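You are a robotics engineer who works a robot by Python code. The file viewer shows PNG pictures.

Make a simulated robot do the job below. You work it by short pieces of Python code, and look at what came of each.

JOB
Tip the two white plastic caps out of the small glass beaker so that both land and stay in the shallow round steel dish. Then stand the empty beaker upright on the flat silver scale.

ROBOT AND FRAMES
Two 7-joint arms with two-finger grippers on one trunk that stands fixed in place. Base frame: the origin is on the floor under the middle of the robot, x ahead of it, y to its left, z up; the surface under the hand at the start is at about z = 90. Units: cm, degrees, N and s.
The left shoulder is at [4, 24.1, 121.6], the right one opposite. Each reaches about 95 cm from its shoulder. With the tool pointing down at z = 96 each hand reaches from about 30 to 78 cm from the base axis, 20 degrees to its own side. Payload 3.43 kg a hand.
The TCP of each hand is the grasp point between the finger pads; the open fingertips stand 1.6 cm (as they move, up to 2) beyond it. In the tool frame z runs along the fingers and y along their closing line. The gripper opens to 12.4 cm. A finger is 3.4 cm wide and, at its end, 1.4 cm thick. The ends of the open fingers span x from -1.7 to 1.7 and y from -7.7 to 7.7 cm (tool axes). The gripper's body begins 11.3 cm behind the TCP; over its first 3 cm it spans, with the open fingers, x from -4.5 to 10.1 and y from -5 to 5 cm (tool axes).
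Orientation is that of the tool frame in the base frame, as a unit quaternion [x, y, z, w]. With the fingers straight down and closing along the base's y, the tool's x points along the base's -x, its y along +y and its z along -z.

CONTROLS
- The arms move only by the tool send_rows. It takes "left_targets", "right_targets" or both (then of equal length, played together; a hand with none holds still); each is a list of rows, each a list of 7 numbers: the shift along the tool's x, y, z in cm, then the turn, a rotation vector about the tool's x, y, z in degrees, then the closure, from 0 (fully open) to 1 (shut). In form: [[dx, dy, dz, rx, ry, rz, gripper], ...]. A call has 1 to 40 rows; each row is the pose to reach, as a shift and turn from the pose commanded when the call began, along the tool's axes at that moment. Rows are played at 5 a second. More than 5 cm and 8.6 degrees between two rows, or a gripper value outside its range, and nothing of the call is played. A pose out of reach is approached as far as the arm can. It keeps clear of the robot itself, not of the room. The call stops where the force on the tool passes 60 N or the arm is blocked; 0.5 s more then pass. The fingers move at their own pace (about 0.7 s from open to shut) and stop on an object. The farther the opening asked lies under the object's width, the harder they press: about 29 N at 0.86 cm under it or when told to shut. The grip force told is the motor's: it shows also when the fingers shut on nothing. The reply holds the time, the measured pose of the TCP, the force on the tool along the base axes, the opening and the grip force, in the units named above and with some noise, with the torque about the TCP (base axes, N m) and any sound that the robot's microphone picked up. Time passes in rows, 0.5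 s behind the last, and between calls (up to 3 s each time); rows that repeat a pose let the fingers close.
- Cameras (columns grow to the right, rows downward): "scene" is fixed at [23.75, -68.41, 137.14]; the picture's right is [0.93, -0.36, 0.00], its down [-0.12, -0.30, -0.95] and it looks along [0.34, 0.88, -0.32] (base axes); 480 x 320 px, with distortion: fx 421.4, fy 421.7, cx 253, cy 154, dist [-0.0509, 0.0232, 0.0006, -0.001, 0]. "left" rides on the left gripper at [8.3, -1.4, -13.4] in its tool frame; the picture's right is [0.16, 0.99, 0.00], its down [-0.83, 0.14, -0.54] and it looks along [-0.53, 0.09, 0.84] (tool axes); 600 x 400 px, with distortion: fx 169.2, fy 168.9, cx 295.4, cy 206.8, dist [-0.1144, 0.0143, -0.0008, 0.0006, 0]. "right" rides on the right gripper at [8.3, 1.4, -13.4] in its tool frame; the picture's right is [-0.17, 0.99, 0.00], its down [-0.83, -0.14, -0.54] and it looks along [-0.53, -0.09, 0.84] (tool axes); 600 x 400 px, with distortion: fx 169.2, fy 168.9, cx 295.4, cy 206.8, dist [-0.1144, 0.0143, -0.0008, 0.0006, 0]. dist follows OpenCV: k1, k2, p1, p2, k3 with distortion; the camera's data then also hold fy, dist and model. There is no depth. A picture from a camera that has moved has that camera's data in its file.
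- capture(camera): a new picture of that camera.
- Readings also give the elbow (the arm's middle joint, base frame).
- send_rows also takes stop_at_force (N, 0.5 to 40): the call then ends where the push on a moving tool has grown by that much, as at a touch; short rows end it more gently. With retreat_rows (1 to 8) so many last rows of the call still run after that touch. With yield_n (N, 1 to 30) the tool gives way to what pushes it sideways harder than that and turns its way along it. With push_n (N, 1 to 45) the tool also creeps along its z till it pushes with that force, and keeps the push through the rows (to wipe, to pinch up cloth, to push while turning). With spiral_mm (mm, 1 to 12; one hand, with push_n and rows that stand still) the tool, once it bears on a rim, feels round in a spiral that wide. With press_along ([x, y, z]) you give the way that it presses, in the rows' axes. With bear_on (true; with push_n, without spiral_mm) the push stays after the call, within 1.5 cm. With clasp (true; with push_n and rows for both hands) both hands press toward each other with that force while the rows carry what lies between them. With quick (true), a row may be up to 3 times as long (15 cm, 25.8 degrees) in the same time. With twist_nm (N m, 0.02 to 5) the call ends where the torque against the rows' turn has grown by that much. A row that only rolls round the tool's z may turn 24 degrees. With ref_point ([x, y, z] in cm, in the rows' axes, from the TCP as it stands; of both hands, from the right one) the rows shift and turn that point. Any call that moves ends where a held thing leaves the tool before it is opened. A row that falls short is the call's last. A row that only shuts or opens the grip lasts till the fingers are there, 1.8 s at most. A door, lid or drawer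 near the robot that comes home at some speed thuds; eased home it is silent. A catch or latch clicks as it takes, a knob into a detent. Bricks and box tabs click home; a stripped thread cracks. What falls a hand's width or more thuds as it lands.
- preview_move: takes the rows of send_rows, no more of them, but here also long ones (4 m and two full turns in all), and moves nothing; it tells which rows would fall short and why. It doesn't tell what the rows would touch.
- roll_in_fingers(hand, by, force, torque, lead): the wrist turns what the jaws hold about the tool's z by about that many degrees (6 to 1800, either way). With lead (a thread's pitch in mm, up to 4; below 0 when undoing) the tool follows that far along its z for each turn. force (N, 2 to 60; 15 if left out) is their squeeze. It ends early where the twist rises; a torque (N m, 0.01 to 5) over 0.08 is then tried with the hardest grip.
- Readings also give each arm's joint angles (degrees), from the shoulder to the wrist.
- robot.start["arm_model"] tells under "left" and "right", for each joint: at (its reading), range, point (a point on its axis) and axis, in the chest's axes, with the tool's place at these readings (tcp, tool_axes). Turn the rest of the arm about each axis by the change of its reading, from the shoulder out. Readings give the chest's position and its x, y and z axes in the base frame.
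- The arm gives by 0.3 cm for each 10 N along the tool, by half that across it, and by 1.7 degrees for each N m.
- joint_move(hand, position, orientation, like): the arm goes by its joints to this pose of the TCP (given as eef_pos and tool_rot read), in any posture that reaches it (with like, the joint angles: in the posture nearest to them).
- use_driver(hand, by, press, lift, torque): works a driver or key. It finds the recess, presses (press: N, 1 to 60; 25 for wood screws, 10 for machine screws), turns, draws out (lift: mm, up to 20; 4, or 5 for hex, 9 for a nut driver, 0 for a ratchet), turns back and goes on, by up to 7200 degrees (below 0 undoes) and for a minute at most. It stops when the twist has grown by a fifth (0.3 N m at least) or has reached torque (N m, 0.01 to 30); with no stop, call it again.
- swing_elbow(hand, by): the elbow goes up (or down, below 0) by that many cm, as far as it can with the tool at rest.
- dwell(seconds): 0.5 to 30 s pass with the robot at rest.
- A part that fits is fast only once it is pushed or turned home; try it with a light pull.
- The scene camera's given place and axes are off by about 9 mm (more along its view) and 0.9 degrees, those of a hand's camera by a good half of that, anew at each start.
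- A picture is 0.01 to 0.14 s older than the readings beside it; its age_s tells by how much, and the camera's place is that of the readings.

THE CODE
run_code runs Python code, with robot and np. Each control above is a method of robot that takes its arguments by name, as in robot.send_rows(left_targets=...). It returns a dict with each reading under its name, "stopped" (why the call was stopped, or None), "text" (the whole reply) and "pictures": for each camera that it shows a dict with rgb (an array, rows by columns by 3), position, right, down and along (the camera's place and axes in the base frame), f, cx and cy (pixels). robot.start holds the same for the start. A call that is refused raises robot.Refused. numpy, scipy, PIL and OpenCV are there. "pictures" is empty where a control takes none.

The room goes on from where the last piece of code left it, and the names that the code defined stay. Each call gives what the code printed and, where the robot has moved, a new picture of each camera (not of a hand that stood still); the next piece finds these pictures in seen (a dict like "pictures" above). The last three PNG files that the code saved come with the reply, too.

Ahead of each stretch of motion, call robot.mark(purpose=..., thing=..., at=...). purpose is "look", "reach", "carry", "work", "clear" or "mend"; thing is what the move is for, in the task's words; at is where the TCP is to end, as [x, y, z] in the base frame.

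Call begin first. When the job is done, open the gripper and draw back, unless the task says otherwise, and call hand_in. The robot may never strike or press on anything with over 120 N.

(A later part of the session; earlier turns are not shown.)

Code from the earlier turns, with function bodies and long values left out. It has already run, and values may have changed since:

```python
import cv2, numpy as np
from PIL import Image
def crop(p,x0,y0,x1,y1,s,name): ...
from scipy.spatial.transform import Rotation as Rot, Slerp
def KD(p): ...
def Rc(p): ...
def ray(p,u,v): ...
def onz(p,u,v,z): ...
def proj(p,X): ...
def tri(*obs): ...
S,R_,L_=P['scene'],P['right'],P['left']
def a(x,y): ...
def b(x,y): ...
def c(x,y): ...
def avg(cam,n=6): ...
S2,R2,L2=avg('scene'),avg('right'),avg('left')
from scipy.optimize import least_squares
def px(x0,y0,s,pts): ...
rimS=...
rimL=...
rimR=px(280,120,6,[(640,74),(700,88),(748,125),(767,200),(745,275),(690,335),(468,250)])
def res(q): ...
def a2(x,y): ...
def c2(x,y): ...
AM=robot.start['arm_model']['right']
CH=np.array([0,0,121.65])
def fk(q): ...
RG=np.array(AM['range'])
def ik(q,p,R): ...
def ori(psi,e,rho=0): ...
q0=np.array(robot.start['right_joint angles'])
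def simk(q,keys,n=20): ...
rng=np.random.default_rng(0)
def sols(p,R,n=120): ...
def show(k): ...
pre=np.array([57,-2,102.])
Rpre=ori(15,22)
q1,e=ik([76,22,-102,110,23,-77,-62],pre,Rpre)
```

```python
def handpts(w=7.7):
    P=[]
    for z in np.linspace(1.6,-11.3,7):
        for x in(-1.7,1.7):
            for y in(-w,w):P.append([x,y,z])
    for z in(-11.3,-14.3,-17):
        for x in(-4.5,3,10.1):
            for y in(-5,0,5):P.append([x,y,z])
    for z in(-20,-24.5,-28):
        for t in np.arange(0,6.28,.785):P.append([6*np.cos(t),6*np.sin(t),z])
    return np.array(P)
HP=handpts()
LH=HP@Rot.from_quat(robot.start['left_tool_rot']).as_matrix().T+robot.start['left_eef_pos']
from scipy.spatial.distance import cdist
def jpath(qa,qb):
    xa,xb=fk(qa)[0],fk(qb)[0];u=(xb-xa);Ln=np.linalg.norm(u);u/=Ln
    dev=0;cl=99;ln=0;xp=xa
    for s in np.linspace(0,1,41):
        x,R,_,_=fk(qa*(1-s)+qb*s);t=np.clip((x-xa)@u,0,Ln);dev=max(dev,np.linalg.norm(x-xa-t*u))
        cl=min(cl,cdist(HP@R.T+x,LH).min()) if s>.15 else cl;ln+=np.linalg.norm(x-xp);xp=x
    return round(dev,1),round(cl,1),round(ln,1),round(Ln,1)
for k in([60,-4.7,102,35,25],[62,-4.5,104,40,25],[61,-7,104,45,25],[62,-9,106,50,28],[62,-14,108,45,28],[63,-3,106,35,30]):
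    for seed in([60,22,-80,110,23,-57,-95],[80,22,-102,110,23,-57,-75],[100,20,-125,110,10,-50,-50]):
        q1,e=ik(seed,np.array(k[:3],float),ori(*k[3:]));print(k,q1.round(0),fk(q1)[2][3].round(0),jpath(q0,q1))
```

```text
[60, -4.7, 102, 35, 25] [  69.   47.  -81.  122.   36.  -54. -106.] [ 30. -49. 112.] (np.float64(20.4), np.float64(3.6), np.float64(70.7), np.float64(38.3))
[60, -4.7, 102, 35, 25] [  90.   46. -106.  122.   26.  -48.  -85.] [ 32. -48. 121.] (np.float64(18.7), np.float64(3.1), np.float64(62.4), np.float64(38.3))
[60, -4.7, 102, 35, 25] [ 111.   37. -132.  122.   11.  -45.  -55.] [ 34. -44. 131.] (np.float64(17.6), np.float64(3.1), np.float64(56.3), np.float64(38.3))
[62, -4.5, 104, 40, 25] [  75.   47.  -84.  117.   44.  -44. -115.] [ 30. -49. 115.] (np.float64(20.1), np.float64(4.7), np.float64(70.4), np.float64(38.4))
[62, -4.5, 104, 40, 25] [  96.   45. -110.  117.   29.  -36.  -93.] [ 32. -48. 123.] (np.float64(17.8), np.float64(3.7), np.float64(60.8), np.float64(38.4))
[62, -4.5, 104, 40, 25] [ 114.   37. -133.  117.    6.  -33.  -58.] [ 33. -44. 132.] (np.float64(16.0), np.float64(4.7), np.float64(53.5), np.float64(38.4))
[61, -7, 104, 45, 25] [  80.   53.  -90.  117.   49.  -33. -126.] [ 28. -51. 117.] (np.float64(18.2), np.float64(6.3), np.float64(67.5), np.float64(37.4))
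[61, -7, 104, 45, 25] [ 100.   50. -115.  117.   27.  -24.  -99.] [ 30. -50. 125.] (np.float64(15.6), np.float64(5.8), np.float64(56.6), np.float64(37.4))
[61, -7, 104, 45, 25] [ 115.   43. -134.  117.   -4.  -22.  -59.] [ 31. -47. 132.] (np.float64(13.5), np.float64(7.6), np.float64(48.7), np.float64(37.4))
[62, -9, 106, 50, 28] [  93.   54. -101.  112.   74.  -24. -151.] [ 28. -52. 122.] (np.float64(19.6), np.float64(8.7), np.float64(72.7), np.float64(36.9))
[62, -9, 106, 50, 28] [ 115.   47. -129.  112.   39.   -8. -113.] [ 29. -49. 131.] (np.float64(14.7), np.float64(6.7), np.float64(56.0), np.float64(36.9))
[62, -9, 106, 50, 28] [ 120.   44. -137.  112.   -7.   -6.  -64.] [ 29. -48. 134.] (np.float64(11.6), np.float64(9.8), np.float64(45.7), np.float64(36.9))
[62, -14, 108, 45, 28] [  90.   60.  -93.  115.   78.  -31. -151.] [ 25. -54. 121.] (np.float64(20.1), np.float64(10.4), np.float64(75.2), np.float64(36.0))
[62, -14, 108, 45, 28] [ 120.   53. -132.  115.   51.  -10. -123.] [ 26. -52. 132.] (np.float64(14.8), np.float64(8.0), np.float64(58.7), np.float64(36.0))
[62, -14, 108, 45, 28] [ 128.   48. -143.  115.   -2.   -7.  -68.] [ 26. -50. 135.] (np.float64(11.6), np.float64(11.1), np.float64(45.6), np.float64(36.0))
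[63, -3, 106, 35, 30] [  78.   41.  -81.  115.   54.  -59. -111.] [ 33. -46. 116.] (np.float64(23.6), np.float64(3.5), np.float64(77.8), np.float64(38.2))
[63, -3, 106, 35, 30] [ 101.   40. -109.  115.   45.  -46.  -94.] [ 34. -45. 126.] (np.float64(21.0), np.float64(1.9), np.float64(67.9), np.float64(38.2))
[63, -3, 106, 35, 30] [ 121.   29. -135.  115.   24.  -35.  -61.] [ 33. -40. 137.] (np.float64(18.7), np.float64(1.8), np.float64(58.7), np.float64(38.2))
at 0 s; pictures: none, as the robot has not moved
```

```python
pre=np.array([60.5,-7.8,104.]);Rpre=ori(42,25)
q1,e=ik([112,44,-130,117,0,-25,-62],pre,Rpre);print(q1.round(0),e,jpath(q0,q1))
def st(r):
    global cur
    cur=r
    print('stopped',r['stopped'],'t',r['time'],'pos',r['right_eef_pos'],'rot',r['right_tool_rot'],'F',r['right_wrist_force'],'T',r['right_wrist_torque'],'w',r['right_gripper_width'],'g',r['right_grip_force'],'q',r['right_joint angles'],'el',r['right_elbow'])
if jpath(q0,q1)[1]>6:
    robot.mark(purpose='reach',thing='small glass beaker',at=pre.tolist())
    r=robot.joint_move(hand='right',position=pre.tolist(),orientation=Rot.from_matrix(Rpre).as_quat().tolist(),like=q1.tolist())
    st(r);print(r['text'])
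```

```text
[ 114.   44. -134.  120.    2.  -27.  -63.] 6.228385067646601e-06 (np.float64(14.4), np.float64(6.9), np.float64(50.2), np.float64(37.0))
stopped None t 4.1 pos [60.52, -7.7, 103.95] rot [0.787, 0.302, 0.502, -0.193] F [0.6, -0.1, 0.0] T [0.05, -0.01, 0.03] w 12.4 g 0.0 q [114.5, 44.2, -133.7, 119.4, 2.1, -26.6, -62.9] el [30.06, -48.01, 131.15]
time: 4.1
left_eef_pos: [34.03, 23.93, 120.29]
left_tool_rot: [-0.093, 0.996, -0.001, 0.0]
left_wrist_force: [-0.1, 0.2, 0.2]
left_wrist_torque: [-0.05, -0.01, 0.01]
left_gripper_width: 12.38
left_grip_force: 0.1
left_joint angles: [117.2, 56.9, -77.7, 124.9, -109.6, 139.4, -147.5]
left_elbow: [23.57, 53.08, 132.45]
right_eef_pos: [60.52, -7.7, 103.95]
right_tool_rot: [0.787, 0.302, 0.502, -0.193]
right_wrist_force: [0.6, -0.1, 0.0]
right_wrist_torque: [0.05, -0.01, 0.03]
right_gripper_width: 12.4
right_grip_force: 0.0
right_joint angles: [114.5, 44.2, -133.7, 119.4, 2.1, -26.6, -62.9]
right_elbow: [30.06, -48.01, 131.15]
chest position: [-0.08, 0.03, 121.65]
chest axes: [[1.0, 0.0, 0.0], [0.0, 1.0, 0.0], [0.0, 0.0, 1.0]]
at 4 s; pictures: scene, right
```

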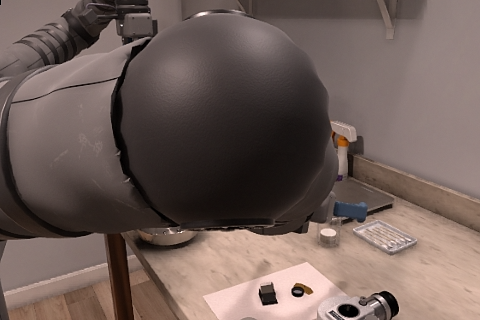

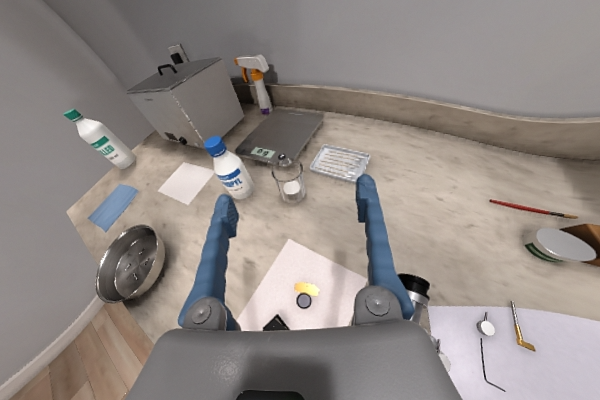

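```python
R3=avg('right');L3=avg('left')
crop(R3,255,145,325,215,14,'a.png')
crop(R3,190,95,390,255,5,'b.png')
crop(L3,0,60,300,300,3.5,'c.png')
print(R3['position'])
```

```text
[ 55.1  -14.7  117.25]
at 4 s; pictures: a.png, b.png, c.png
```

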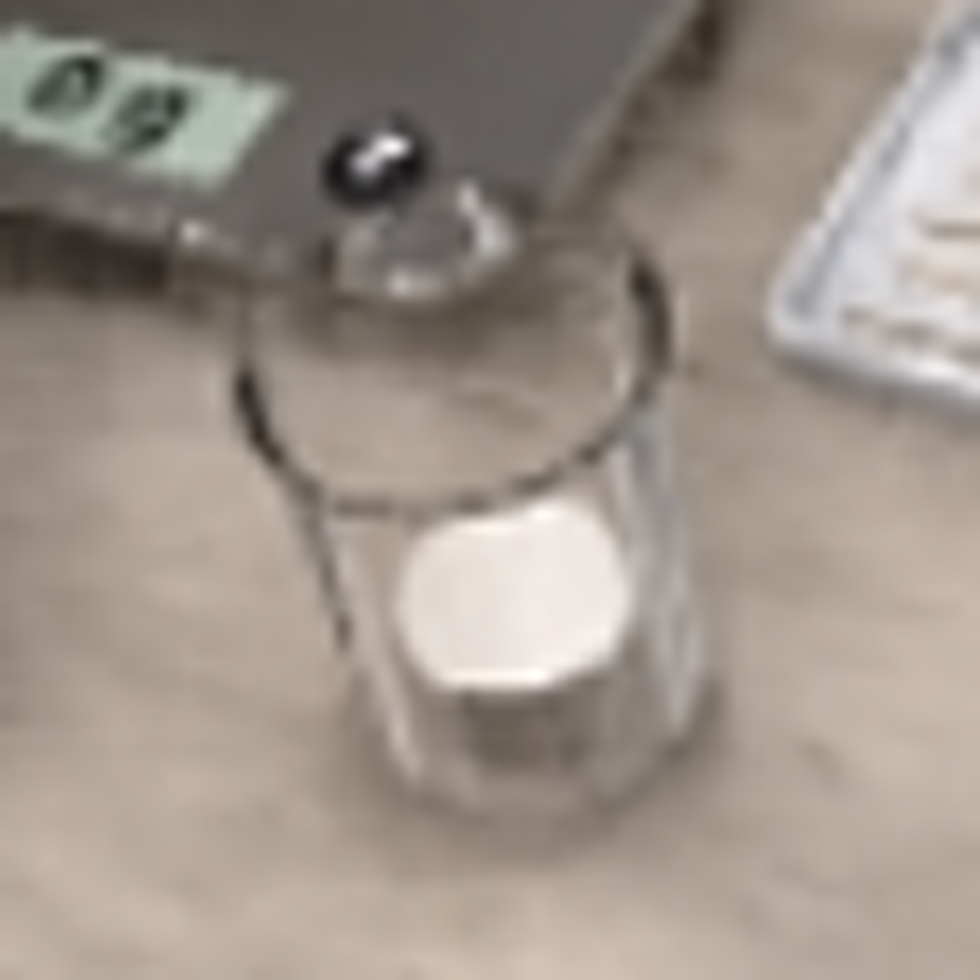

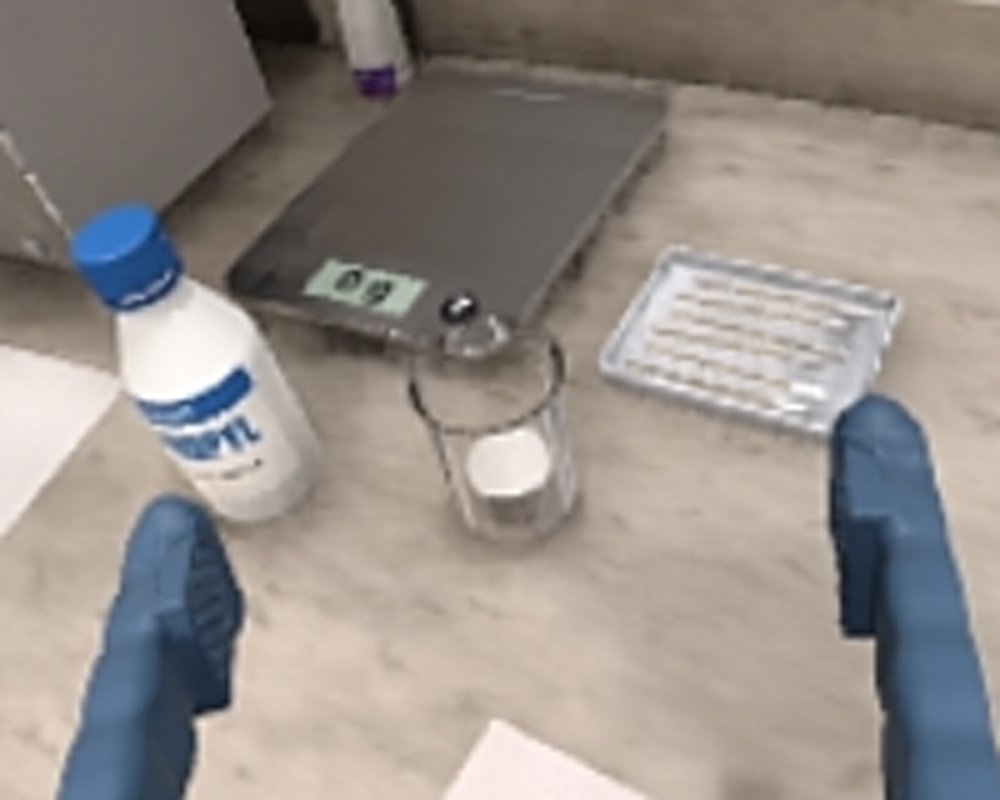

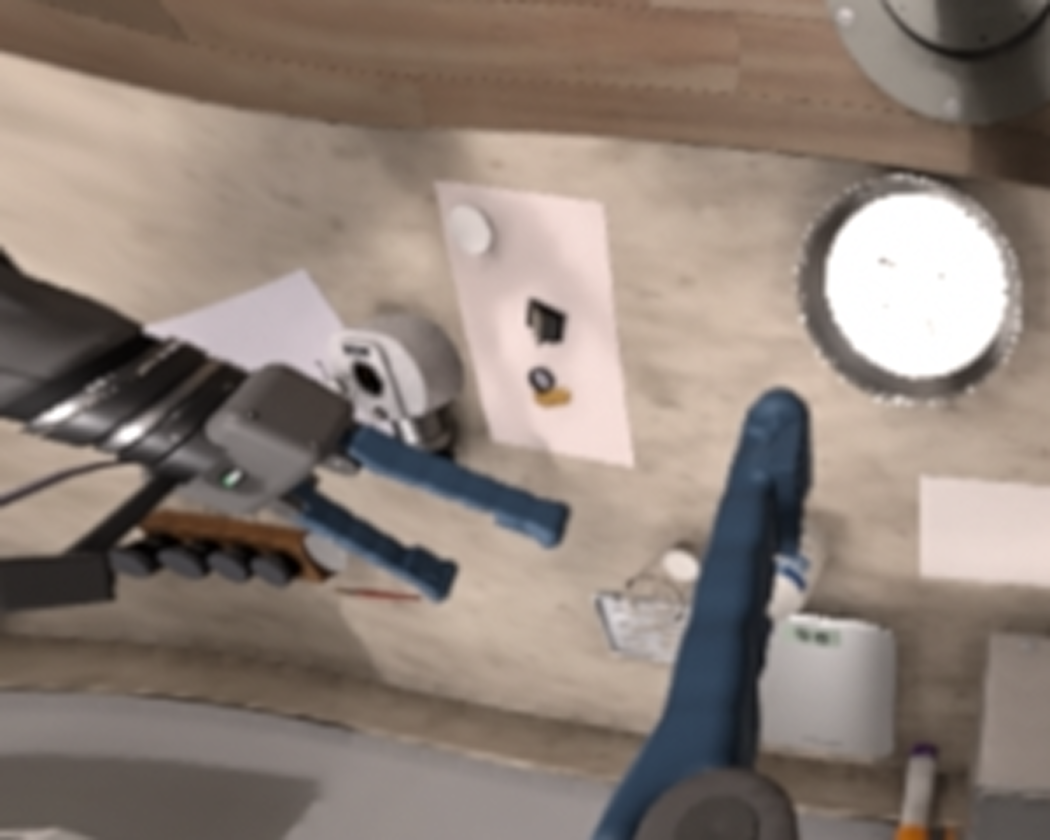

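```python
def d(x,y):return (R3,190+(x+.5)/5-.5,95+(y+.5)/5-.5)
def e_(x,y):return (R3,255+(x+.5)/14-.5,145+(y+.5)/14-.5)
OBS={'cap':[a(469,493),b(243,678),c(174,657),e_(514,596)],
'bcap':[a(220,127),b(463,742),d(114,236)],
'pap':[a(343,672),b(166,562),c(105,517),d(496,718)],
'pap2':[a(94,324),c(515,674),d(120,375)],
'btn':[a(495,377),b(347,741),e_(375,165)],
'sc':[a(866,295),b(318,908),d(670,90)],
'ring':[a2(743,724),c2(430,345),(R3,303.5,301),(L3,542/3.5,60+380/3.5)],
'clean':[a2(668,317),c2(1088,662)],
'pap3':[a2(508,742),c2(513,127),(L3,603/3.5-.4,60+202/3.5-.4)],
'pap4':[a2(503,489),c2(1071,299),c(745,547)],
}
for k,v in OBS.items():print(k,tri(*v),tri(*[o for o in v if o[0] is R3 or o[0] is R_ or o[0] is R2]) if sum(o[0] is R3 or o[0] is R_ or o[0] is R2 for o in v)>1 else '')
def cid(p):
    if p['f']>400:return 0
    return 2 if np.linalg.norm(p['position']-L_['position'])<1 else 1
def corr(p,C):
    v=C[cid(p)];R=Rc(p);q=dict(p);q['position']=p['position']+R@v[:3];R=R@Rot.from_rotvec(np.radians(v[3:])).as_matrix()
    q['right'],q['down'],q['along']=R.T;return q
names=list(OBS);sig=np.array([[.6,.6,1,.6,.6,.6],[.3,.3,.5,.3,.3,.3],[.3,.3,.5,.3,.3,.3]])
def ba(x):
    C=x[:18].reshape(3,6);X=x[18:].reshape(-1,3);r=list((C/sig).ravel())
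    for n,Xi in zip(names,X):
        for p,u,v in OBS[n]:r+=list((proj(corr(p,C),Xi)[0]-[u,v])/.5)
    zs=[X[names.index(n),2] for n in('pap','pap2','pap3','pap4')];r+=list((np.array(zs)-np.mean(zs))/.03)
    return r
f=least_squares(ba,np.r_[np.zeros(18),np.ravel([tri(*OBS[n])[0] for n in names])]);C=f.x[:18].reshape(3,6);print(C.round(2),np.std(f.fun))
for n,X in zip(names,f.x[18:].reshape(-1,3)):print(n,X.round(2))
rim=[e_(*p) for p in[(245,385),(270,455),(330,505),(410,515),(500,497),(580,458),(645,385),(655,320),(635,260)]]+[(S2,u,v) for u,v in px(305,195,16,[(600,275),(585,310),(205,260),(250,320)])]+[(R_,u,v) for u,v in px(300,215,20,[(590,525),(312,560),(380,465),(540,445)])]
f=least_squares(lambda q:[np.linalg.norm(onz(corr(p,C),u,v,q[2])[:2]-q[:2])-q[3] for p,u,v in rim],[68,1,96.5,2.6]);print('rim',f.x.round(2),np.std(f.fun))
crop(R3,85,215,180,315,10,'a.png')
```

```text
cap (array([68.1 ,  1.12, 91.91]), [0.22, 0.31, 0.28, 0.56]) (array([67.63,  0.91, 92.68]), [0.39, 0.39])
bcap (array([ 62.81,  10.96, 103.23]), [0.05, 0.24, 0.24]) (array([ 62.86,  10.98, 103.18]), [0.24, 0.24])
pap (array([60.2 , -4.33, 89.84]), [0.29, 0.14, 0.32, 0.63]) (array([60.09, -4.23, 90.36]), [0.36, 0.36])
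pap2 (array([62.8 , 22.91, 90.28]), [0.37, 0.4, 0.73]) 
btn (array([73.91,  8.8 , 91.95]), [0.2, 0.33, 0.4]) (array([73.38,  8.53, 92.5 ]), [0.31, 0.31])
sc (array([92.62,  9.54, 92.12]), [0.29, 0.53, 0.69]) (array([90.48,  8.7 , 93.63]), [0.45, 0.45])
ring (array([ 53.96, -12.23,  90.18]), [0.19, 0.26, 0.45, 0.13]) (array([ 53.88, -12.11,  90.21]), [0.34, 0.34])
clean (array([ 66.77,  31.37, 108.07]), [0.09, 0.09]) 
pap3 (array([38.28, -7.35, 89.66]), [0.25, 0.29, 0.15]) 
pap4 (array([48.57, 33.25, 90.29]), [0.16, 0.47, 0.32]) 
[[-0.09  0.02  2.11  0.11  0.15  0.08]
 [ 0.06 -0.07 -0.1  -0.44  0.14 -0.43]
 [ 0.08  0.38 -0.31 -0.25  0.01  0.09]] 0.6557802825325408
cap [68.08  1.23 92.36]
bcap [ 62.97  11.28 103.13]
pap [60.22 -4.24 90.35]
pap2 [62.97 23.05 90.36]
btn [73.79  8.85 92.26]
sc [92.67  9.94 92.26]
ring [ 54.   -12.13  90.89]
clean [ 67.37  32.45 107.77]
pap3 [38.52 -7.19 90.35]
pap4 [48.96 33.6  90.36]
rim [68.19  1.35 97.05  2.56] 0.08312190839388367
at 4 s; pictures: a.png
```

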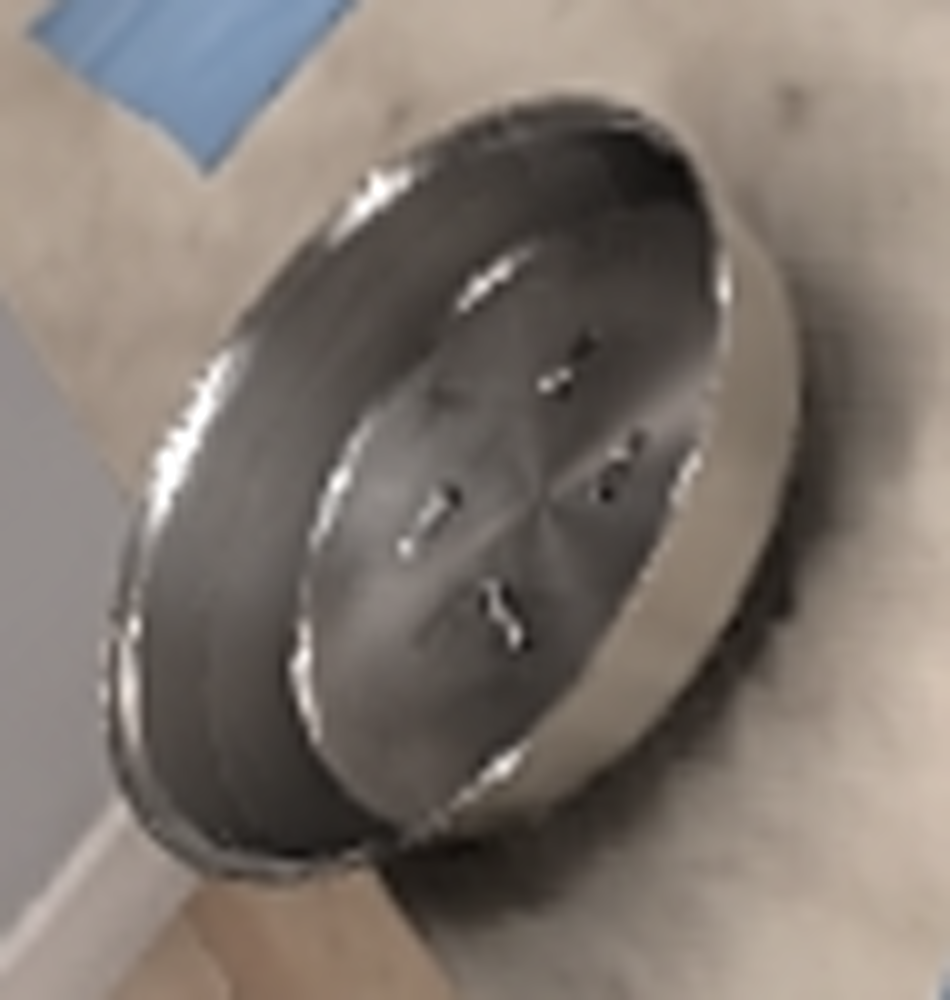

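```python
rimR3=px(85,215,10,[(570,100),(660,125),(712,205),(724,290),(690,470),(610,630),(505,770),(380,850),(270,878),(170,845),(112,720),(135,550),(190,415),(280,285),(375,190),(470,125)])
def res(q):
    return [np.linalg.norm(onz(corr(p,C),u,v,q[2])[:2]-q[:2])-q[3] for p,pts in((S,rimS),(L_,rimL),(R_,rimR),(R3,rimR3)) for u,v in pts]
f=least_squares(res,[37,16,94,7.5]);print('dish rim',f.x.round(2),np.std(f.fun).round(2))
print('dish floor centre',onz(corr(R3,C),85+54,215+50,90.4))
for p in[(670,90),(425,68),(222,278),(500,360)]:print('scale',onz(corr(R3,C),*d(*p)[1:],92.1).round(1))
cmdP=pre.copy();cmdR=Rpre.copy()
def rows_of(poses,g,P0=None,R0=None):
    P0=cmdP if P0 is None else P0;R0=cmdR if R0 is None else R0
    gs=np.broadcast_to(g,len(poses))
    return [[*map(float,R0.T@(np.array(p)-P0)),*map(float,np.degrees(Rot.from_matrix(R0.T@R).as_rotvec())),float(gi)] for (p,R),gi in zip(poses,gs)]
def steps(poses):
    pp=[(cmdP,cmdR)]+list(poses)
    return max(np.linalg.norm(x[0]-y[0]) for x,y in zip(pp,pp[1:])),max(np.degrees(Rot.from_matrix(x[1].T@y[1]).magnitude()) for x,y in zip(pp,pp[1:]))
def go(poses,g,**kw):
    global cmdP,cmdR
    r=robot.send_rows(right_targets=rows_of(poses,g),**kw);st(r)
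    if r['stopped']:cmdP=np.array(r['right_eef_pos']);cmdR=Rot.from_quat(r['right_tool_rot']).as_matrix()
    else:cmdP,cmdR=np.array(poses[-1][0]),poses[-1][1]
    return r
from scipy.interpolate import PchipInterpolator
def spline(keys,n,ease=1.0):
    keys=np.array(keys,float)
    dl=[max(np.linalg.norm(y[:3]-x[:3])/5,np.degrees(Rot.from_matrix(ori(*x[3:]).T@ori(*y[3:])).magnitude())/8.6,1e-3) for x,y in zip(keys,keys[1:])]
    t=np.r_[0,np.cumsum(dl)];F=PchipInterpolator(t/t[-1],keys)
    s=np.linspace(0,1,n+1)[1:];s=ease*(3*s**2-2*s**3)+(1-ease)*s
    return [(k[:3],ori(*k[3:])) for k in F(s)]
BK=np.array([68.15,1.3]);PSI=40;PHI=22
hd=np.array([np.cos(np.radians(PSI)),np.sin(np.radians(PSI))])
app=spline([[*pre,42,25,0],[*(BK-6.5*hd),97.2,PSI,PHI,0],[*(BK+.2*hd),93.8,PSI,PHI,0]],12)
print(steps(app));print(robot.preview_move(right_targets=rows_of(app,.3))['text'])
im=cv2.resize(L3['rgb'][100:300,0:200],None,fx=5,fy=5,interpolation=cv2.INTER_CUBIC)
for P_ in([0,0,0],[8.3,1.4,-13.4],[10.1,5,-11.3],[10.1,-5,-11.3],[-4.5,5,-11.3],[-4.5,-5,-11.3],[0,0,-24.5]):
    u,v=proj(corr(L3,C),cmdP+cmdR@P_)[0];cv2.circle(im,(int(u*5+2),int((v-100)*5+2)),5,(255,0,0),-1)
Image.fromarray(im).save('a.png')
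S3=avg('scene',2);crop(S3,40,0,200,70,6,'b.png');crop(R2,440,150,600,330,5,'c.png')
```

```text
dish rim [37.47 16.39 94.3   7.4 ] 0.23
dish floor centre [37.07013358 17.18936147 90.4       ]
scale [93.2 10.3 92.1]
scale [89.4 25.5 92.1]
scale [69.7 21.6 92.1]
scale [72.3  5.2 92.1]
(np.float64(1.9211889311628711), np.float64(0.8738159038513514))
every row is in reach
at 4 s; pictures: scene, a.png, b.png, c.png
```

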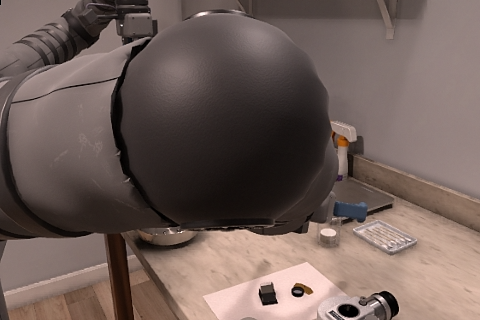

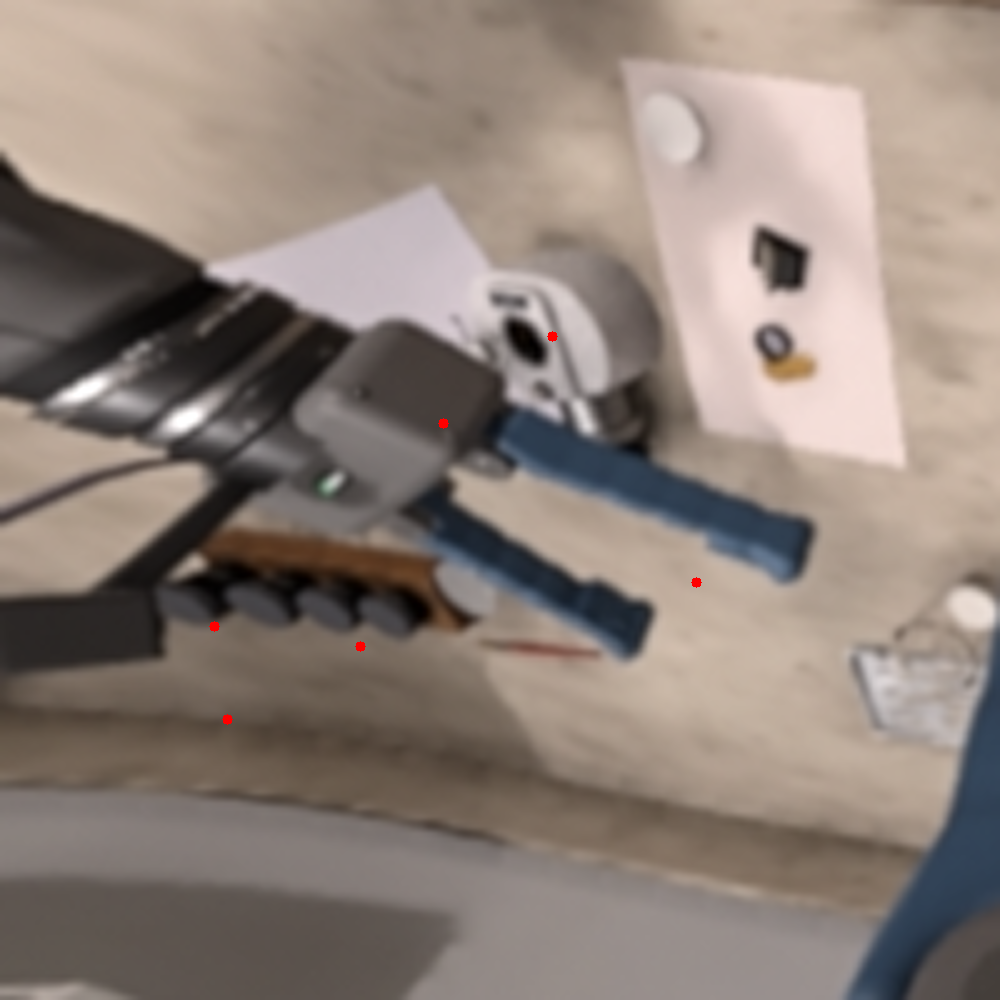

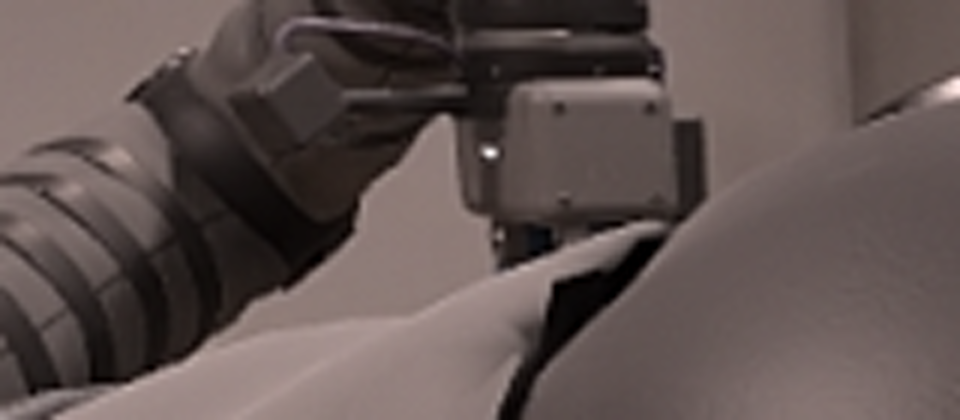

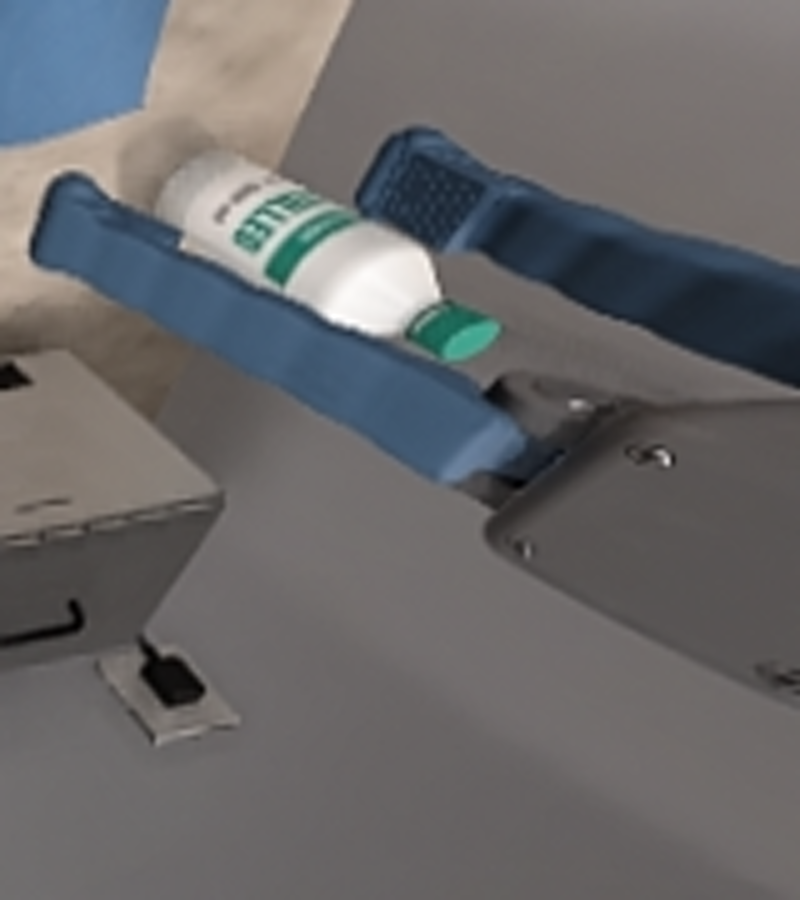

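```python
robot.mark(purpose='reach',thing='small glass beaker',at=app[-1][0].tolist())
r=go(app,np.minimum(np.linspace(.05,.6,12),.3))
R4=avg('right',3);crop(R4,220,140,380,290,6,'a.png')
L4=avg('left',3);crop(L4,100,160,240,280,7,'b.png')
```

```text
stopped None t 6.9 pos [68.28, 1.46, 93.87] rot [0.78, 0.286, 0.524, -0.19] F [0.3, 0.5, 0.6] T [-0.01, -0.01, -0.02] w 8.64 g 0.1 q [90.9, 27.2, -121.7, 95.6, -6.8, -31.4, -56.6] el [37.84, -38.4, 120.58]
at 7 s; pictures: scene, right, a.png, b.png
```

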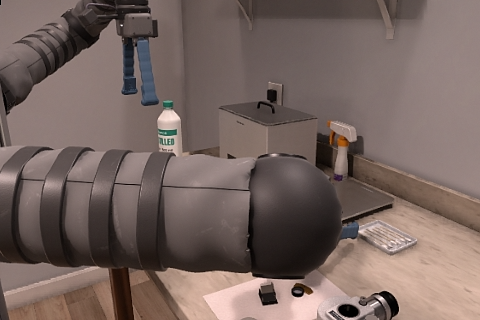

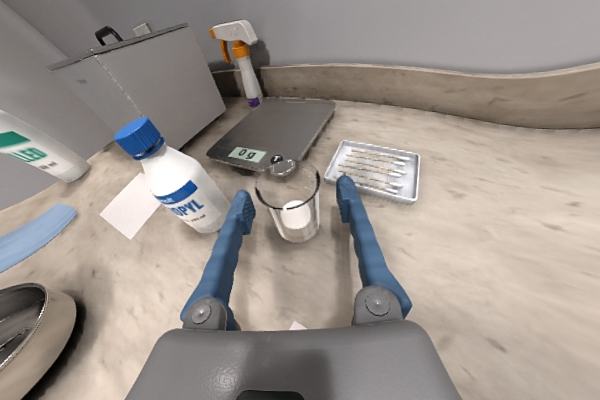

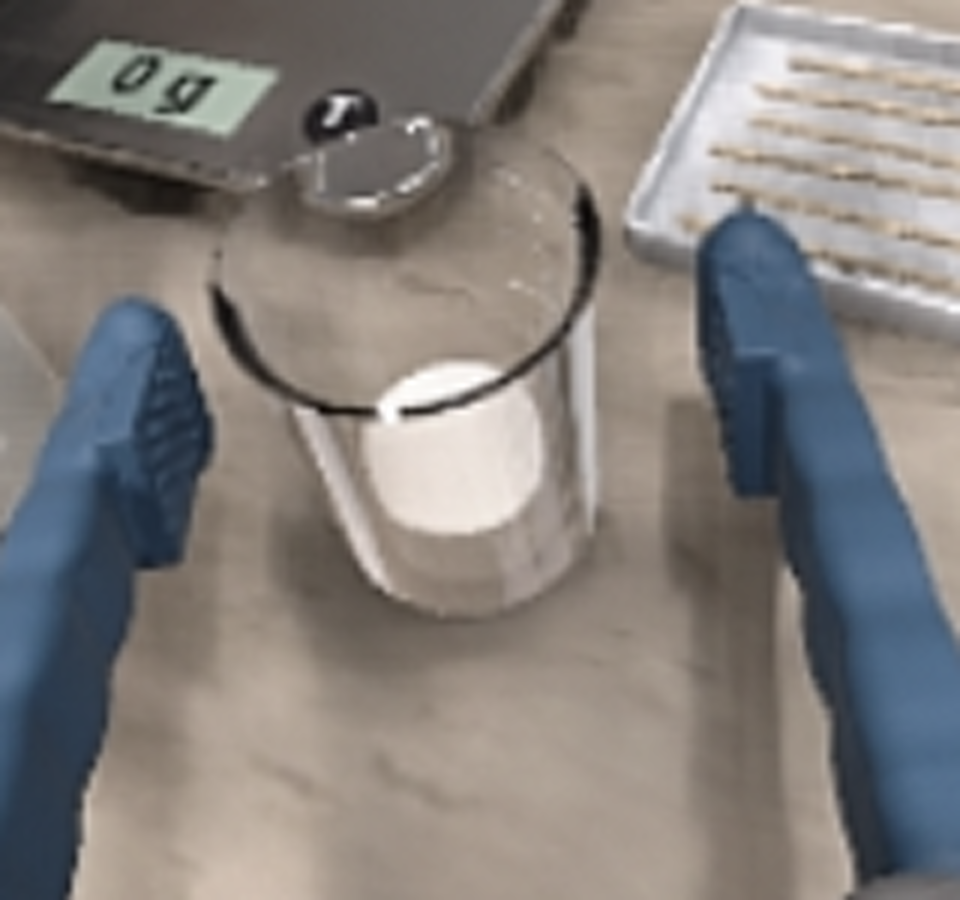

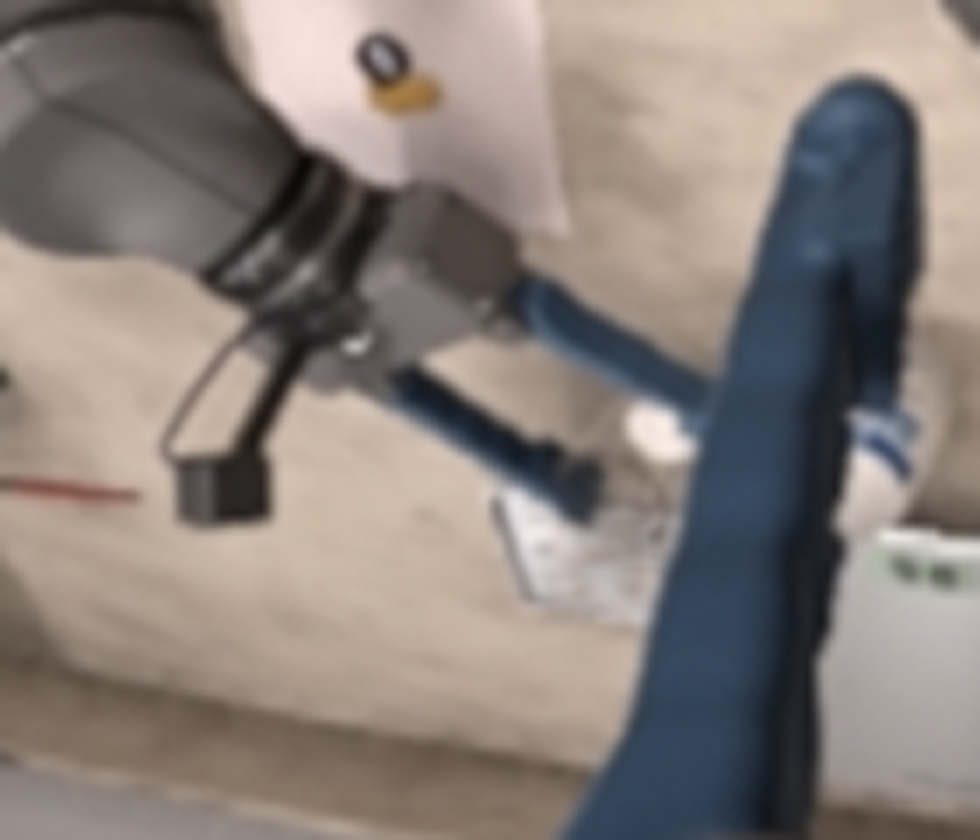

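```python
rim4=[(R4,u,v) for u,v in px(220,140,6,[(217,295),(240,350),(290,394),(350,411),(430,408),(500,380),(560,330),(590,255),(582,195),(550,152),(217,255)])]
for name,rr in(('all',rim+rim4),('right',rim[:9]+rim4)):
    f=least_squares(lambda q:[np.linalg.norm(onz(corr(p,C),u,v,q[2])[:2]-q[:2])-q[3] for p,u,v in rr],[68,1,96.5,2.6]);print(name,f.x.round(2),np.std(f.fun),ori(PSI,0).T@(f.x[:3]-cmdP))
def g4(x,y):return (corr(R4,C),220+(x+.5)/6-.5,140+(y+.5)/6-.5)
def cc(o):return (corr(o[0],C),o[1],o[2])
print('btn',tri(g4(340,113),*[cc(o) for o in OBS['btn']]))
print('cap',tri(g4(452,448),*[cc(o) for o in OBS['cap']]), np.linalg.norm(onz(*g4(363,455),92.3)-onz(*g4(543,440),92.3)))
print('spout',onz(*g4(368,135),97.0))
for p in[(390,590),(460,616),(540,592),(590,535)]:
    print([np.linalg.norm(onz(*g4(*p),z)[:2]-f.x[:2]).round(2) for z in(89.7,90,90.3)])
```

```text
all [68.28  1.53 97.02  2.58] 0.14762712533628936 [ 3.22183769 -0.09267054  0.04739434]
right [69.1   2.59 95.76  2.86] 0.11544962018098885 [ 1.95787047 -0.37864413  1.35786821]
btn (array([73.86,  8.99, 92.25]), [0.24, 0.06, 0.09, 0.17])
cap (array([68.08,  1.29, 92.38]), [0.3, 0.05, 0.19, 0.01, 0.07]) 3.107782397983752
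spout [69.99836925  3.71797535 97.        ]
[np.float64(2.97), np.float64(3.07), np.float64(3.17)]
[np.float64(3.25), np.float64(3.38), np.float64(3.5)]
[np.float64(3.22), np.float64(3.34), np.float64(3.47)]
[np.float64(3.01), np.float64(3.11), np.float64(3.2)]
at 7 s; pictures: none, as the robot has not moved
```

```python
r=go([(cmdP,cmdR)]*3,[.45,.57,.655])
print(r['text'])
R5=avg('right',3);crop(R5,220,140,380,290,6,'a.png')
```

```text
stopped None t 8.3 pos [68.29, 1.48, 93.89] rot [0.778, 0.283, 0.527, -0.192] F [-0.9, -0.3, 0.3] T [0.02, -0.04, -0.02] w 4.68 g 9.8 q [90.3, 27.5, -121.1, 95.5, -7.6, -31.4, -56.3] el [37.86, -38.25, 120.21]
time: 8.3
left_eef_pos: [34.03, 23.93, 120.29]
left_tool_rot: [-0.093, 0.996, -0.001, 0.0]
left_wrist_force: [0.5, 0.2, 0.3]
left_mean force: [0.32, -0.01, 0.0]
left_wrist_torque: [-0.01, -0.03, -0.06]
left_gripper_width: 12.38
left_grip_force: 0.0
left_joint angles: [117.3, 56.9, -77.7, 124.9, -109.6, 139.4, -147.5]
left_elbow: [23.68, 53.3, 132.4]
right_eef_pos: [68.29, 1.48, 93.89]
right_tool_rot: [0.778, 0.283, 0.527, -0.192]
right_wrist_force: [-0.9, -0.3, 0.3]
right_mean force: [0.0, 0.24, 0.17]
right_wrist_torque: [0.02, -0.04, -0.02]
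right_gripper_width: 4.68
right_grip_force: 9.8
right_joint angles: [90.3, 27.5, -121.1, 95.5, -7.6, -31.4, -56.3]
right_elbow: [37.86, -38.25, 120.21]
right joints allow a turn about the tool's z of: [350.0, -150.0]
chest position: [-0.08, 0.03, 121.65]
chest axes: [[1.0, 0.0, 0.0], [0.0, 1.0, 0.0], [0.0, 0.0, 1.0]]
at 8 s; pictures: scene, right, a.png
```

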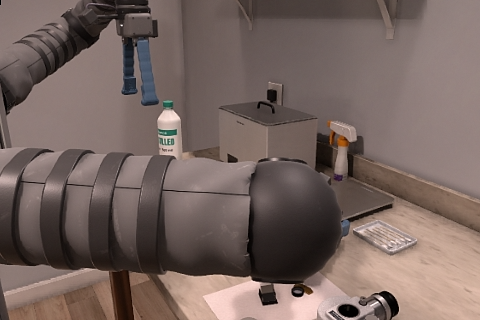

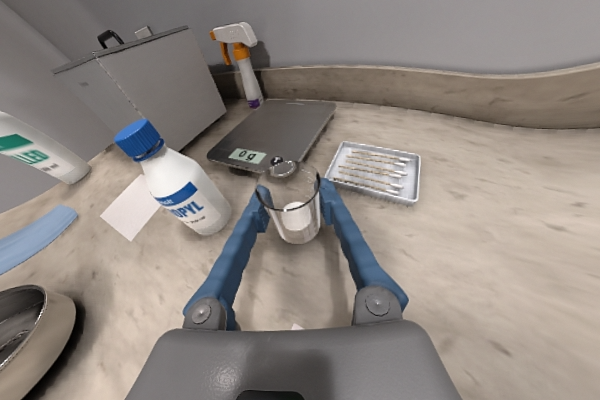

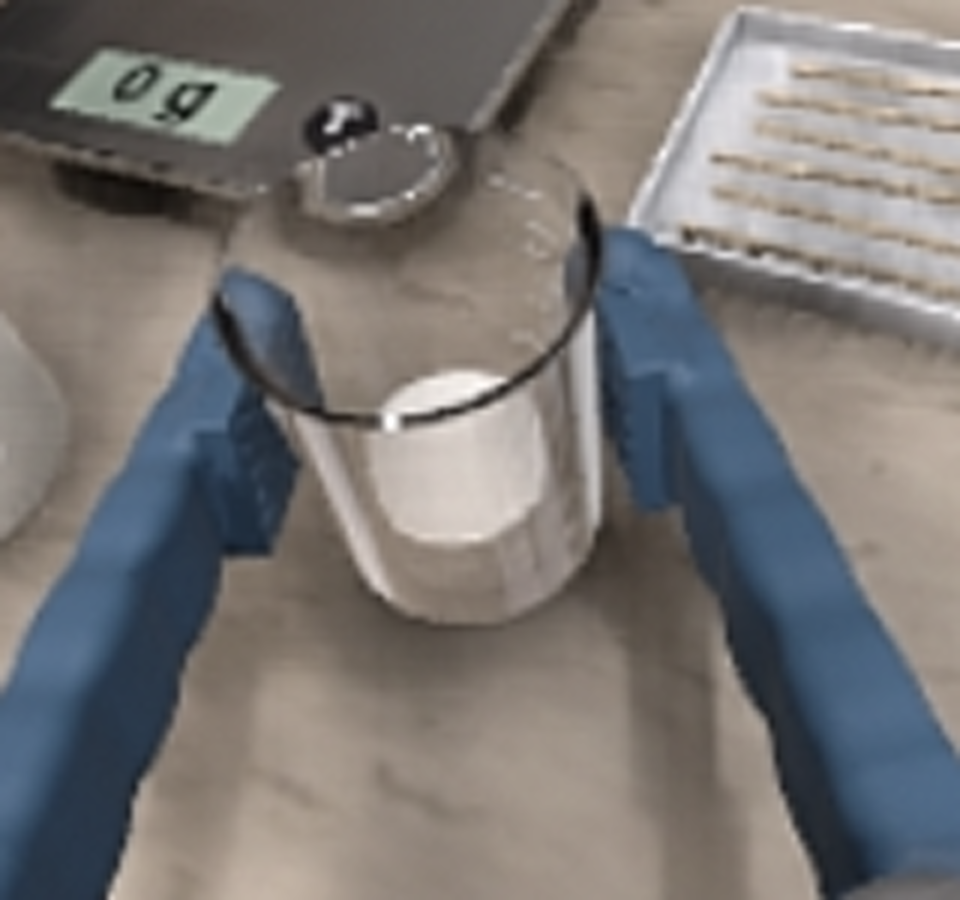

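```python
G=.684
Rg=ori(PSI,PHI);Bg=Rot.from_euler('z',PSI,degrees=True).as_matrix()   # beaker frame: x forward, z up
T=Bg.T@Rg
DC=np.array([37.3,16.6]);DZ=94.3;DR=7.45;TZ=90.3
def pour(theta,alpha,gamma,lip):
    # alpha: pour side, clockwise from forward; gamma: world azimuth of pouring
    B=(Rot.from_euler('z',gamma,degrees=True)*Rot.from_euler('y',theta,degrees=True)*Rot.from_euler('z',alpha,degrees=True)).as_matrix()
    al=np.radians(alpha);l=np.array([2.65*np.cos(al),-2.65*np.sin(al),3.15])
    return np.array(lip)-B@l,B@T
FP=np.array([[x,s*y,z] for z in np.linspace(2,-10,13) for x in(-1.7,0,1.7) for s in(1,-1) for y in (2.4+(2-z)*.15,4+(2-z)*.25)])
BP=np.array([T.T@np.array([2.6*np.cos(t),2.6*np.sin(t),h]) for t in np.arange(0,6.28,.3) for h in np.linspace(-3.8,3.2,10)])
CP=np.array([[x,y,z] for x in(7.5,11.8) for y in(-1.5,4) for z in(-12.3,-17)]+[[x,y,z] for x in(-4.5,4.5) for y in(-5.5,5.5) for z in(-11.3,-17)]+[[6.5*np.cos(t),6.5*np.sin(t),z] for t in np.arange(0,6.28,.5) for z in(-20,-25)])
DP=np.array([[*(DC+r*np.array([np.cos(t),np.sin(t)])),z] for t in np.arange(0,6.28,.08) for r,z in((7.45,94.3),(7,92.8),(6.5,91.3))])
BOT=np.array([[62.9+r*np.cos(t),11.2+r*np.sin(t),z] for t in np.arange(0,6.28,.3) for r,z in((2.9,91),(2.9,93),(2.9,95),(2.9,98),(2,100),(1.6,103.2))])
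def clr(p,R):
    f,b_,c_=FP@R.T+p,BP@R.T+p,CP@R.T+p;al=np.r_[f,b_,c_]
    return dict(fd=cdist(f,DP).min(),bd=cdist(b_,DP).min(),cd=cdist(c_,DP).min(),fz=f[:,2].min()-TZ,cz=c_[:,2].min()-TZ,bot=cdist(al,BOT).min(),lh=cdist(al,LH).min())
def ang(R):
    z=R[:,2];psi=np.degrees(np.arctan2(z[1],z[0]));e=np.degrees(np.arcsin(-z[2]));M=ori(psi,e).T@R
    return np.array([psi,e,np.degrees(np.arctan2(M[1,0],M[0,0]))])
def rep(poses,q=None,every=1):
    q=np.array(cur['right_joint angles']) if q is None else q
    for i,(p,R) in enumerate(poses):
        q,e=ik(q,p,R)
        if i%every==0 or i==len(poses)-1:print(p.round(1),ang(R).round(0),'tilt',round(np.degrees(np.arccos(min(1,(R@T.T)[2,2])))),{k:round(float(v),1) for k,v in clr(p,R).items()},q.round(0),round(e,2))
    return q
GAM=-45;gd=np.array([np.cos(np.radians(GAM)),np.sin(np.radians(GAM))])
PK=[[60,68,-25,*(DC-3.2*gd),98.8],[80,55,-35,*(DC-2.8*gd),96.6],[95,48,-43,*(DC-2.4*gd),95.2],[110,42,-52,*(DC-2*gd),94.1],[125,34,-63,*(DC-1.6*gd),93.9],[138,24,-76,*(DC-1.4*gd),94.4]]
rep([pour(*k[:3],k[3:]) for k in PK])
```

```text
[31.4 20.6 99.5] [75. 29. 67.] tilt 60 {'fd': 0.7, 'bd': 1.8, 'cd': 8.0, 'fz': 4.5, 'cz': 8.8, 'bot': 21.2, 'lh': 8.3} [  86.   13. -107.  132.   30.  -55.  -22.] 0.0
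[32.4 20.6 98.7] [75. 36. 94.] tilt 80 {'fd': 0.5, 'bd': 1.6, 'cd': 6.9, 'fz': 3.9, 'cz': 10.4, 'bot': 20.3, 'lh': 8.6} [  84.   13. -101.  129.   46.  -58.   -8.] 0.0
[33.5 20.3 98.1] [ 79.  36. 114.] tilt 95 {'fd': 0.8, 'bd': 1.4, 'cd': 5.8, 'fz': 3.1, 'cz': 8.2, 'bot': 18.8, 'lh': 8.2} [ 79.  16. -98. 127.  51. -53.  -1.] 0.0
[34.6 19.6 97.7] [ 81.  31. 133.] tilt 110 {'fd': 0.9, 'bd': 1.8, 'cd': 5.0, 'fz': 2.8, 'cz': 4.4, 'bot': 19.0, 'lh': 9.4} [ 72.  20. -94. 126.  50. -47.   4.] 0.0
[35.7 18.7 97.9] [ 82.  25. 150.] tilt 125 {'fd': 1.6, 'bd': 3.1, 'cd': 5.1, 'fz': 3.6, 'cz': 1.6, 'bot': 19.4, 'lh': 11.6} [ 64.  25. -89. 125.  47. -39.  10.] 0.0
[36.3 17.7 98.5] [ 81.  17. 163.] tilt 138 {'fd': 2.3, 'bd': 4.4, 'cd': 5.6, 'fz': 5.0, 'cz': -0.2, 'bot': 18.6, 'lh': 14.3} [ 53.  28. -83. 125.  42. -33.  17.] 0.0
at 8 s; pictures: none, as the robot has not moved
```

```python
off=np.array([-.2,-.9])
PK=[[60,68,-32,*(DC+off-2.6*gd),100.0],[80,55,-42,*(DC+off-2.4*gd),97.4],[95,46,-51,*(DC+off-2.3*gd),95.6],[110,38,-62,*(DC+off-2.3*gd),94.2],[125,27,-75,*(DC+[-1.1,1.3]),93.9],[138,13,-92,*(DC+[-.5,1.3]),94.7]]
rep([pour(*k[:3],k[3:]) for k in PK])
p60,R60=pour(*PK[0][:3],PK[0][3:])
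carry=spline([[*cmdP,PSI,PHI,0],[67.6,.9,96.5,PSI,PHI,0],[62,-1,100.5,43,PHI,0],[51,2.5,102.3,52,PHI,0],[40.5,12,102.5,62,24,15],[*p60,*ang(R60)]],25,.8)
print(steps(carry));rep(carry,every=2)
Fp=PchipInterpolator([k[0] for k in PK],PK)
def pp(t):k=Fp(t);return pour(*k[:3],k[3:])
print(robot.preview_move(right_targets=rows_of(carry+[pp(t) for t in np.linspace(66,138,13)],G))['text'])
```

```text
[ 31.8  19.7 100.7] [68. 29. 67.] tilt 60 {'fd': 2.1, 'bd': 2.4, 'cd': 9.5, 'fz': 5.7, 'cz': 10.0, 'bot': 22.9, 'lh': 7.7} [  88.   11. -107.  136.   33.  -67.  -11.] 0.0
[32.8 19.8 99.5] [68. 36. 94.] tilt 80 {'fd': 0.9, 'bd': 2.2, 'cd': 8.2, 'fz': 4.7, 'cz': 11.2, 'bot': 22.0, 'lh': 7.9} [  84.   11. -100.  132.   47.  -69.    3.] 0.0
[33.6 19.6 98.5] [ 72.  38. 115.] tilt 95 {'fd': 0.8, 'bd': 1.9, 'cd': 7.1, 'fz': 3.6, 'cz': 8.8, 'bot': 21.0, 'lh': 8.0} [ 79.  14. -96. 130.  51. -65.  11.] 0.0
[34.5 19.1 97.8] [ 75.  34. 136.] tilt 110 {'fd': 1.0, 'bd': 2.0, 'cd': 6.3, 'fz': 3.0, 'cz': 5.0, 'bot': 21.8, 'lh': 9.0} [ 71.  18. -92. 129.  48. -60.  20.] 0.0
[35.9 18.9 97.9] [ 77.  28. 155.] tilt 125 {'fd': 1.7, 'bd': 3.1, 'cd': 5.6, 'fz': 3.8, 'cz': 2.3, 'bot': 19.6, 'lh': 11.3} [ 62.  22. -87. 127.  45. -51.  26.] 0.0
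[36.8 18.  98.8] [ 75.  19. 171.] tilt 138 {'fd': 2.9, 'bd': 4.7, 'cd': 5.7, 'fz': 5.7, 'cz': 0.9, 'bot': 18.8, 'lh': 14.2} [ 51.  26. -80. 128.  38. -44.  34.] 0.0
(np.float64(4.036380739518221), np.float64(5.298748653314392))
[68.2  1.3 94.6] [40. 22.  0.] tilt 0 {'fd': 17.6, 'bd': 24.4, 'cd': 18.7, 'fz': 2.0, 'cz': 4.4, 'bot': 4.0, 'lh': 29.5} [  92.   28. -122.   97.   -6.  -32.  -57.] 0.0
[67.3  0.7 97.1] [40. 22.  0.] tilt 0 {'fd': 17.9, 'bd': 23.9, 'cd': 18.7, 'fz': 4.4, 'cz': 6.8, 'bot': 4.0, 'lh': 28.4} [  96.   29. -123.  101.   -3.  -33.  -57.] 0.0
[63.8 -0.7 99.8] [42. 22. -0.] tilt 0 {'fd': 17.9, 'bd': 21.7, 'cd': 18.8, 'fz': 7.1, 'cz': 9.5, 'bot': 5.0, 'lh': 27.3} [ 101.   34. -125.  110.   -1.  -34.  -59.] 0.0
[ 58.7  -0.5 101.3] [45. 22.  0.] tilt 0 {'fd': 16.0, 'bd': 17.7, 'cd': 17.7, 'fz': 8.7, 'cz': 11.1, 'bot': 7.0, 'lh': 24.4} [ 104.   37. -126.  119.   -1.  -36.  -60.] 0.0
[ 52.5   1.8 102.2] [51. 22.  0.] tilt 0 {'fd': 11.2, 'bd': 11.9, 'cd': 15.7, 'fz': 9.6, 'cz': 12.0, 'bot': 8.6, 'lh': 20.7} [ 105.   38. -127.  128.    0.  -40.  -61.] 0.0
[ 46.5   5.9 102.4] [56. 22.  3.] tilt 3 {'fd': 6.5, 'bd': 5.9, 'cd': 13.4, 'fz': 9.6, 'cz': 12.0, 'bot': 11.2, 'lh': 16.7} [ 104.   34. -125.  134.    3.  -45.  -59.] 0.0
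[ 41.3  11.2 102.5] [61. 24. 13.] tilt 12 {'fd': 5.5, 'bd': 4.0, 'cd': 12.1, 'fz': 9.1, 'cz': 11.6, 'bot': 14.6, 'lh': 11.8} [ 101.   26. -120.  136.   12.  -51.  -53.] 0.0
[ 38.1  14.2 102.4] [64. 25. 23.] tilt 21 {'fd': 5.1, 'bd': 5.1, 'cd': 10.9, 'fz': 8.5, 'cz': 11.2, 'bot': 17.8, 'lh': 9.5} [  98.   21. -116.  137.   18.  -56.  -46.] 0.0
[ 35.3  16.6 102.1] [66. 26. 34.] tilt 31 {'fd': 5.6, 'bd': 5.1, 'cd': 9.3, 'fz': 7.7, 'cz': 10.7, 'bot': 20.9, 'lh': 8.2} [  94.   17. -111.  137.   24.  -61.  -39.] 0.0
[ 33.4  18.3 101.7] [67. 27. 45.] tilt 41 {'fd': 5.0, 'bd': 3.8, 'cd': 8.9, 'fz': 7.0, 'cz': 10.3, 'bot': 23.4, 'lh': 7.7} [  90.   14. -108.  137.   29.  -64.  -32.] 0.0
[ 32.3  19.3 101.3] [68. 28. 55.] tilt 49 {'fd': 3.6, 'bd': 2.6, 'cd': 9.0, 'fz': 6.3, 'cz': 10.1, 'bot': 23.1, 'lh': 7.5} [  86.   13. -105.  136.   32.  -67.  -26.] 0.0
[ 31.9  19.6 100.9] [68. 29. 62.] tilt 56 {'fd': 2.5, 'bd': 2.4, 'cd': 9.3, 'fz': 5.9, 'cz': 10.0, 'bot': 22.9, 'lh': 7.6} [  83.   13. -103.  136.   34.  -68.  -21.] 0.0
[ 31.8  19.7 100.7] [68. 29. 67.] tilt 60 {'fd': 2.1, 'bd': 2.4, 'cd': 9.5, 'fz': 5.7, 'cz': 10.0, 'bot': 22.9, 'lh': 7.7} [  82.   13. -102.  136.   35.  -69.  -18.] 0.0
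every row is in reach
at 8 s; pictures: scene
```

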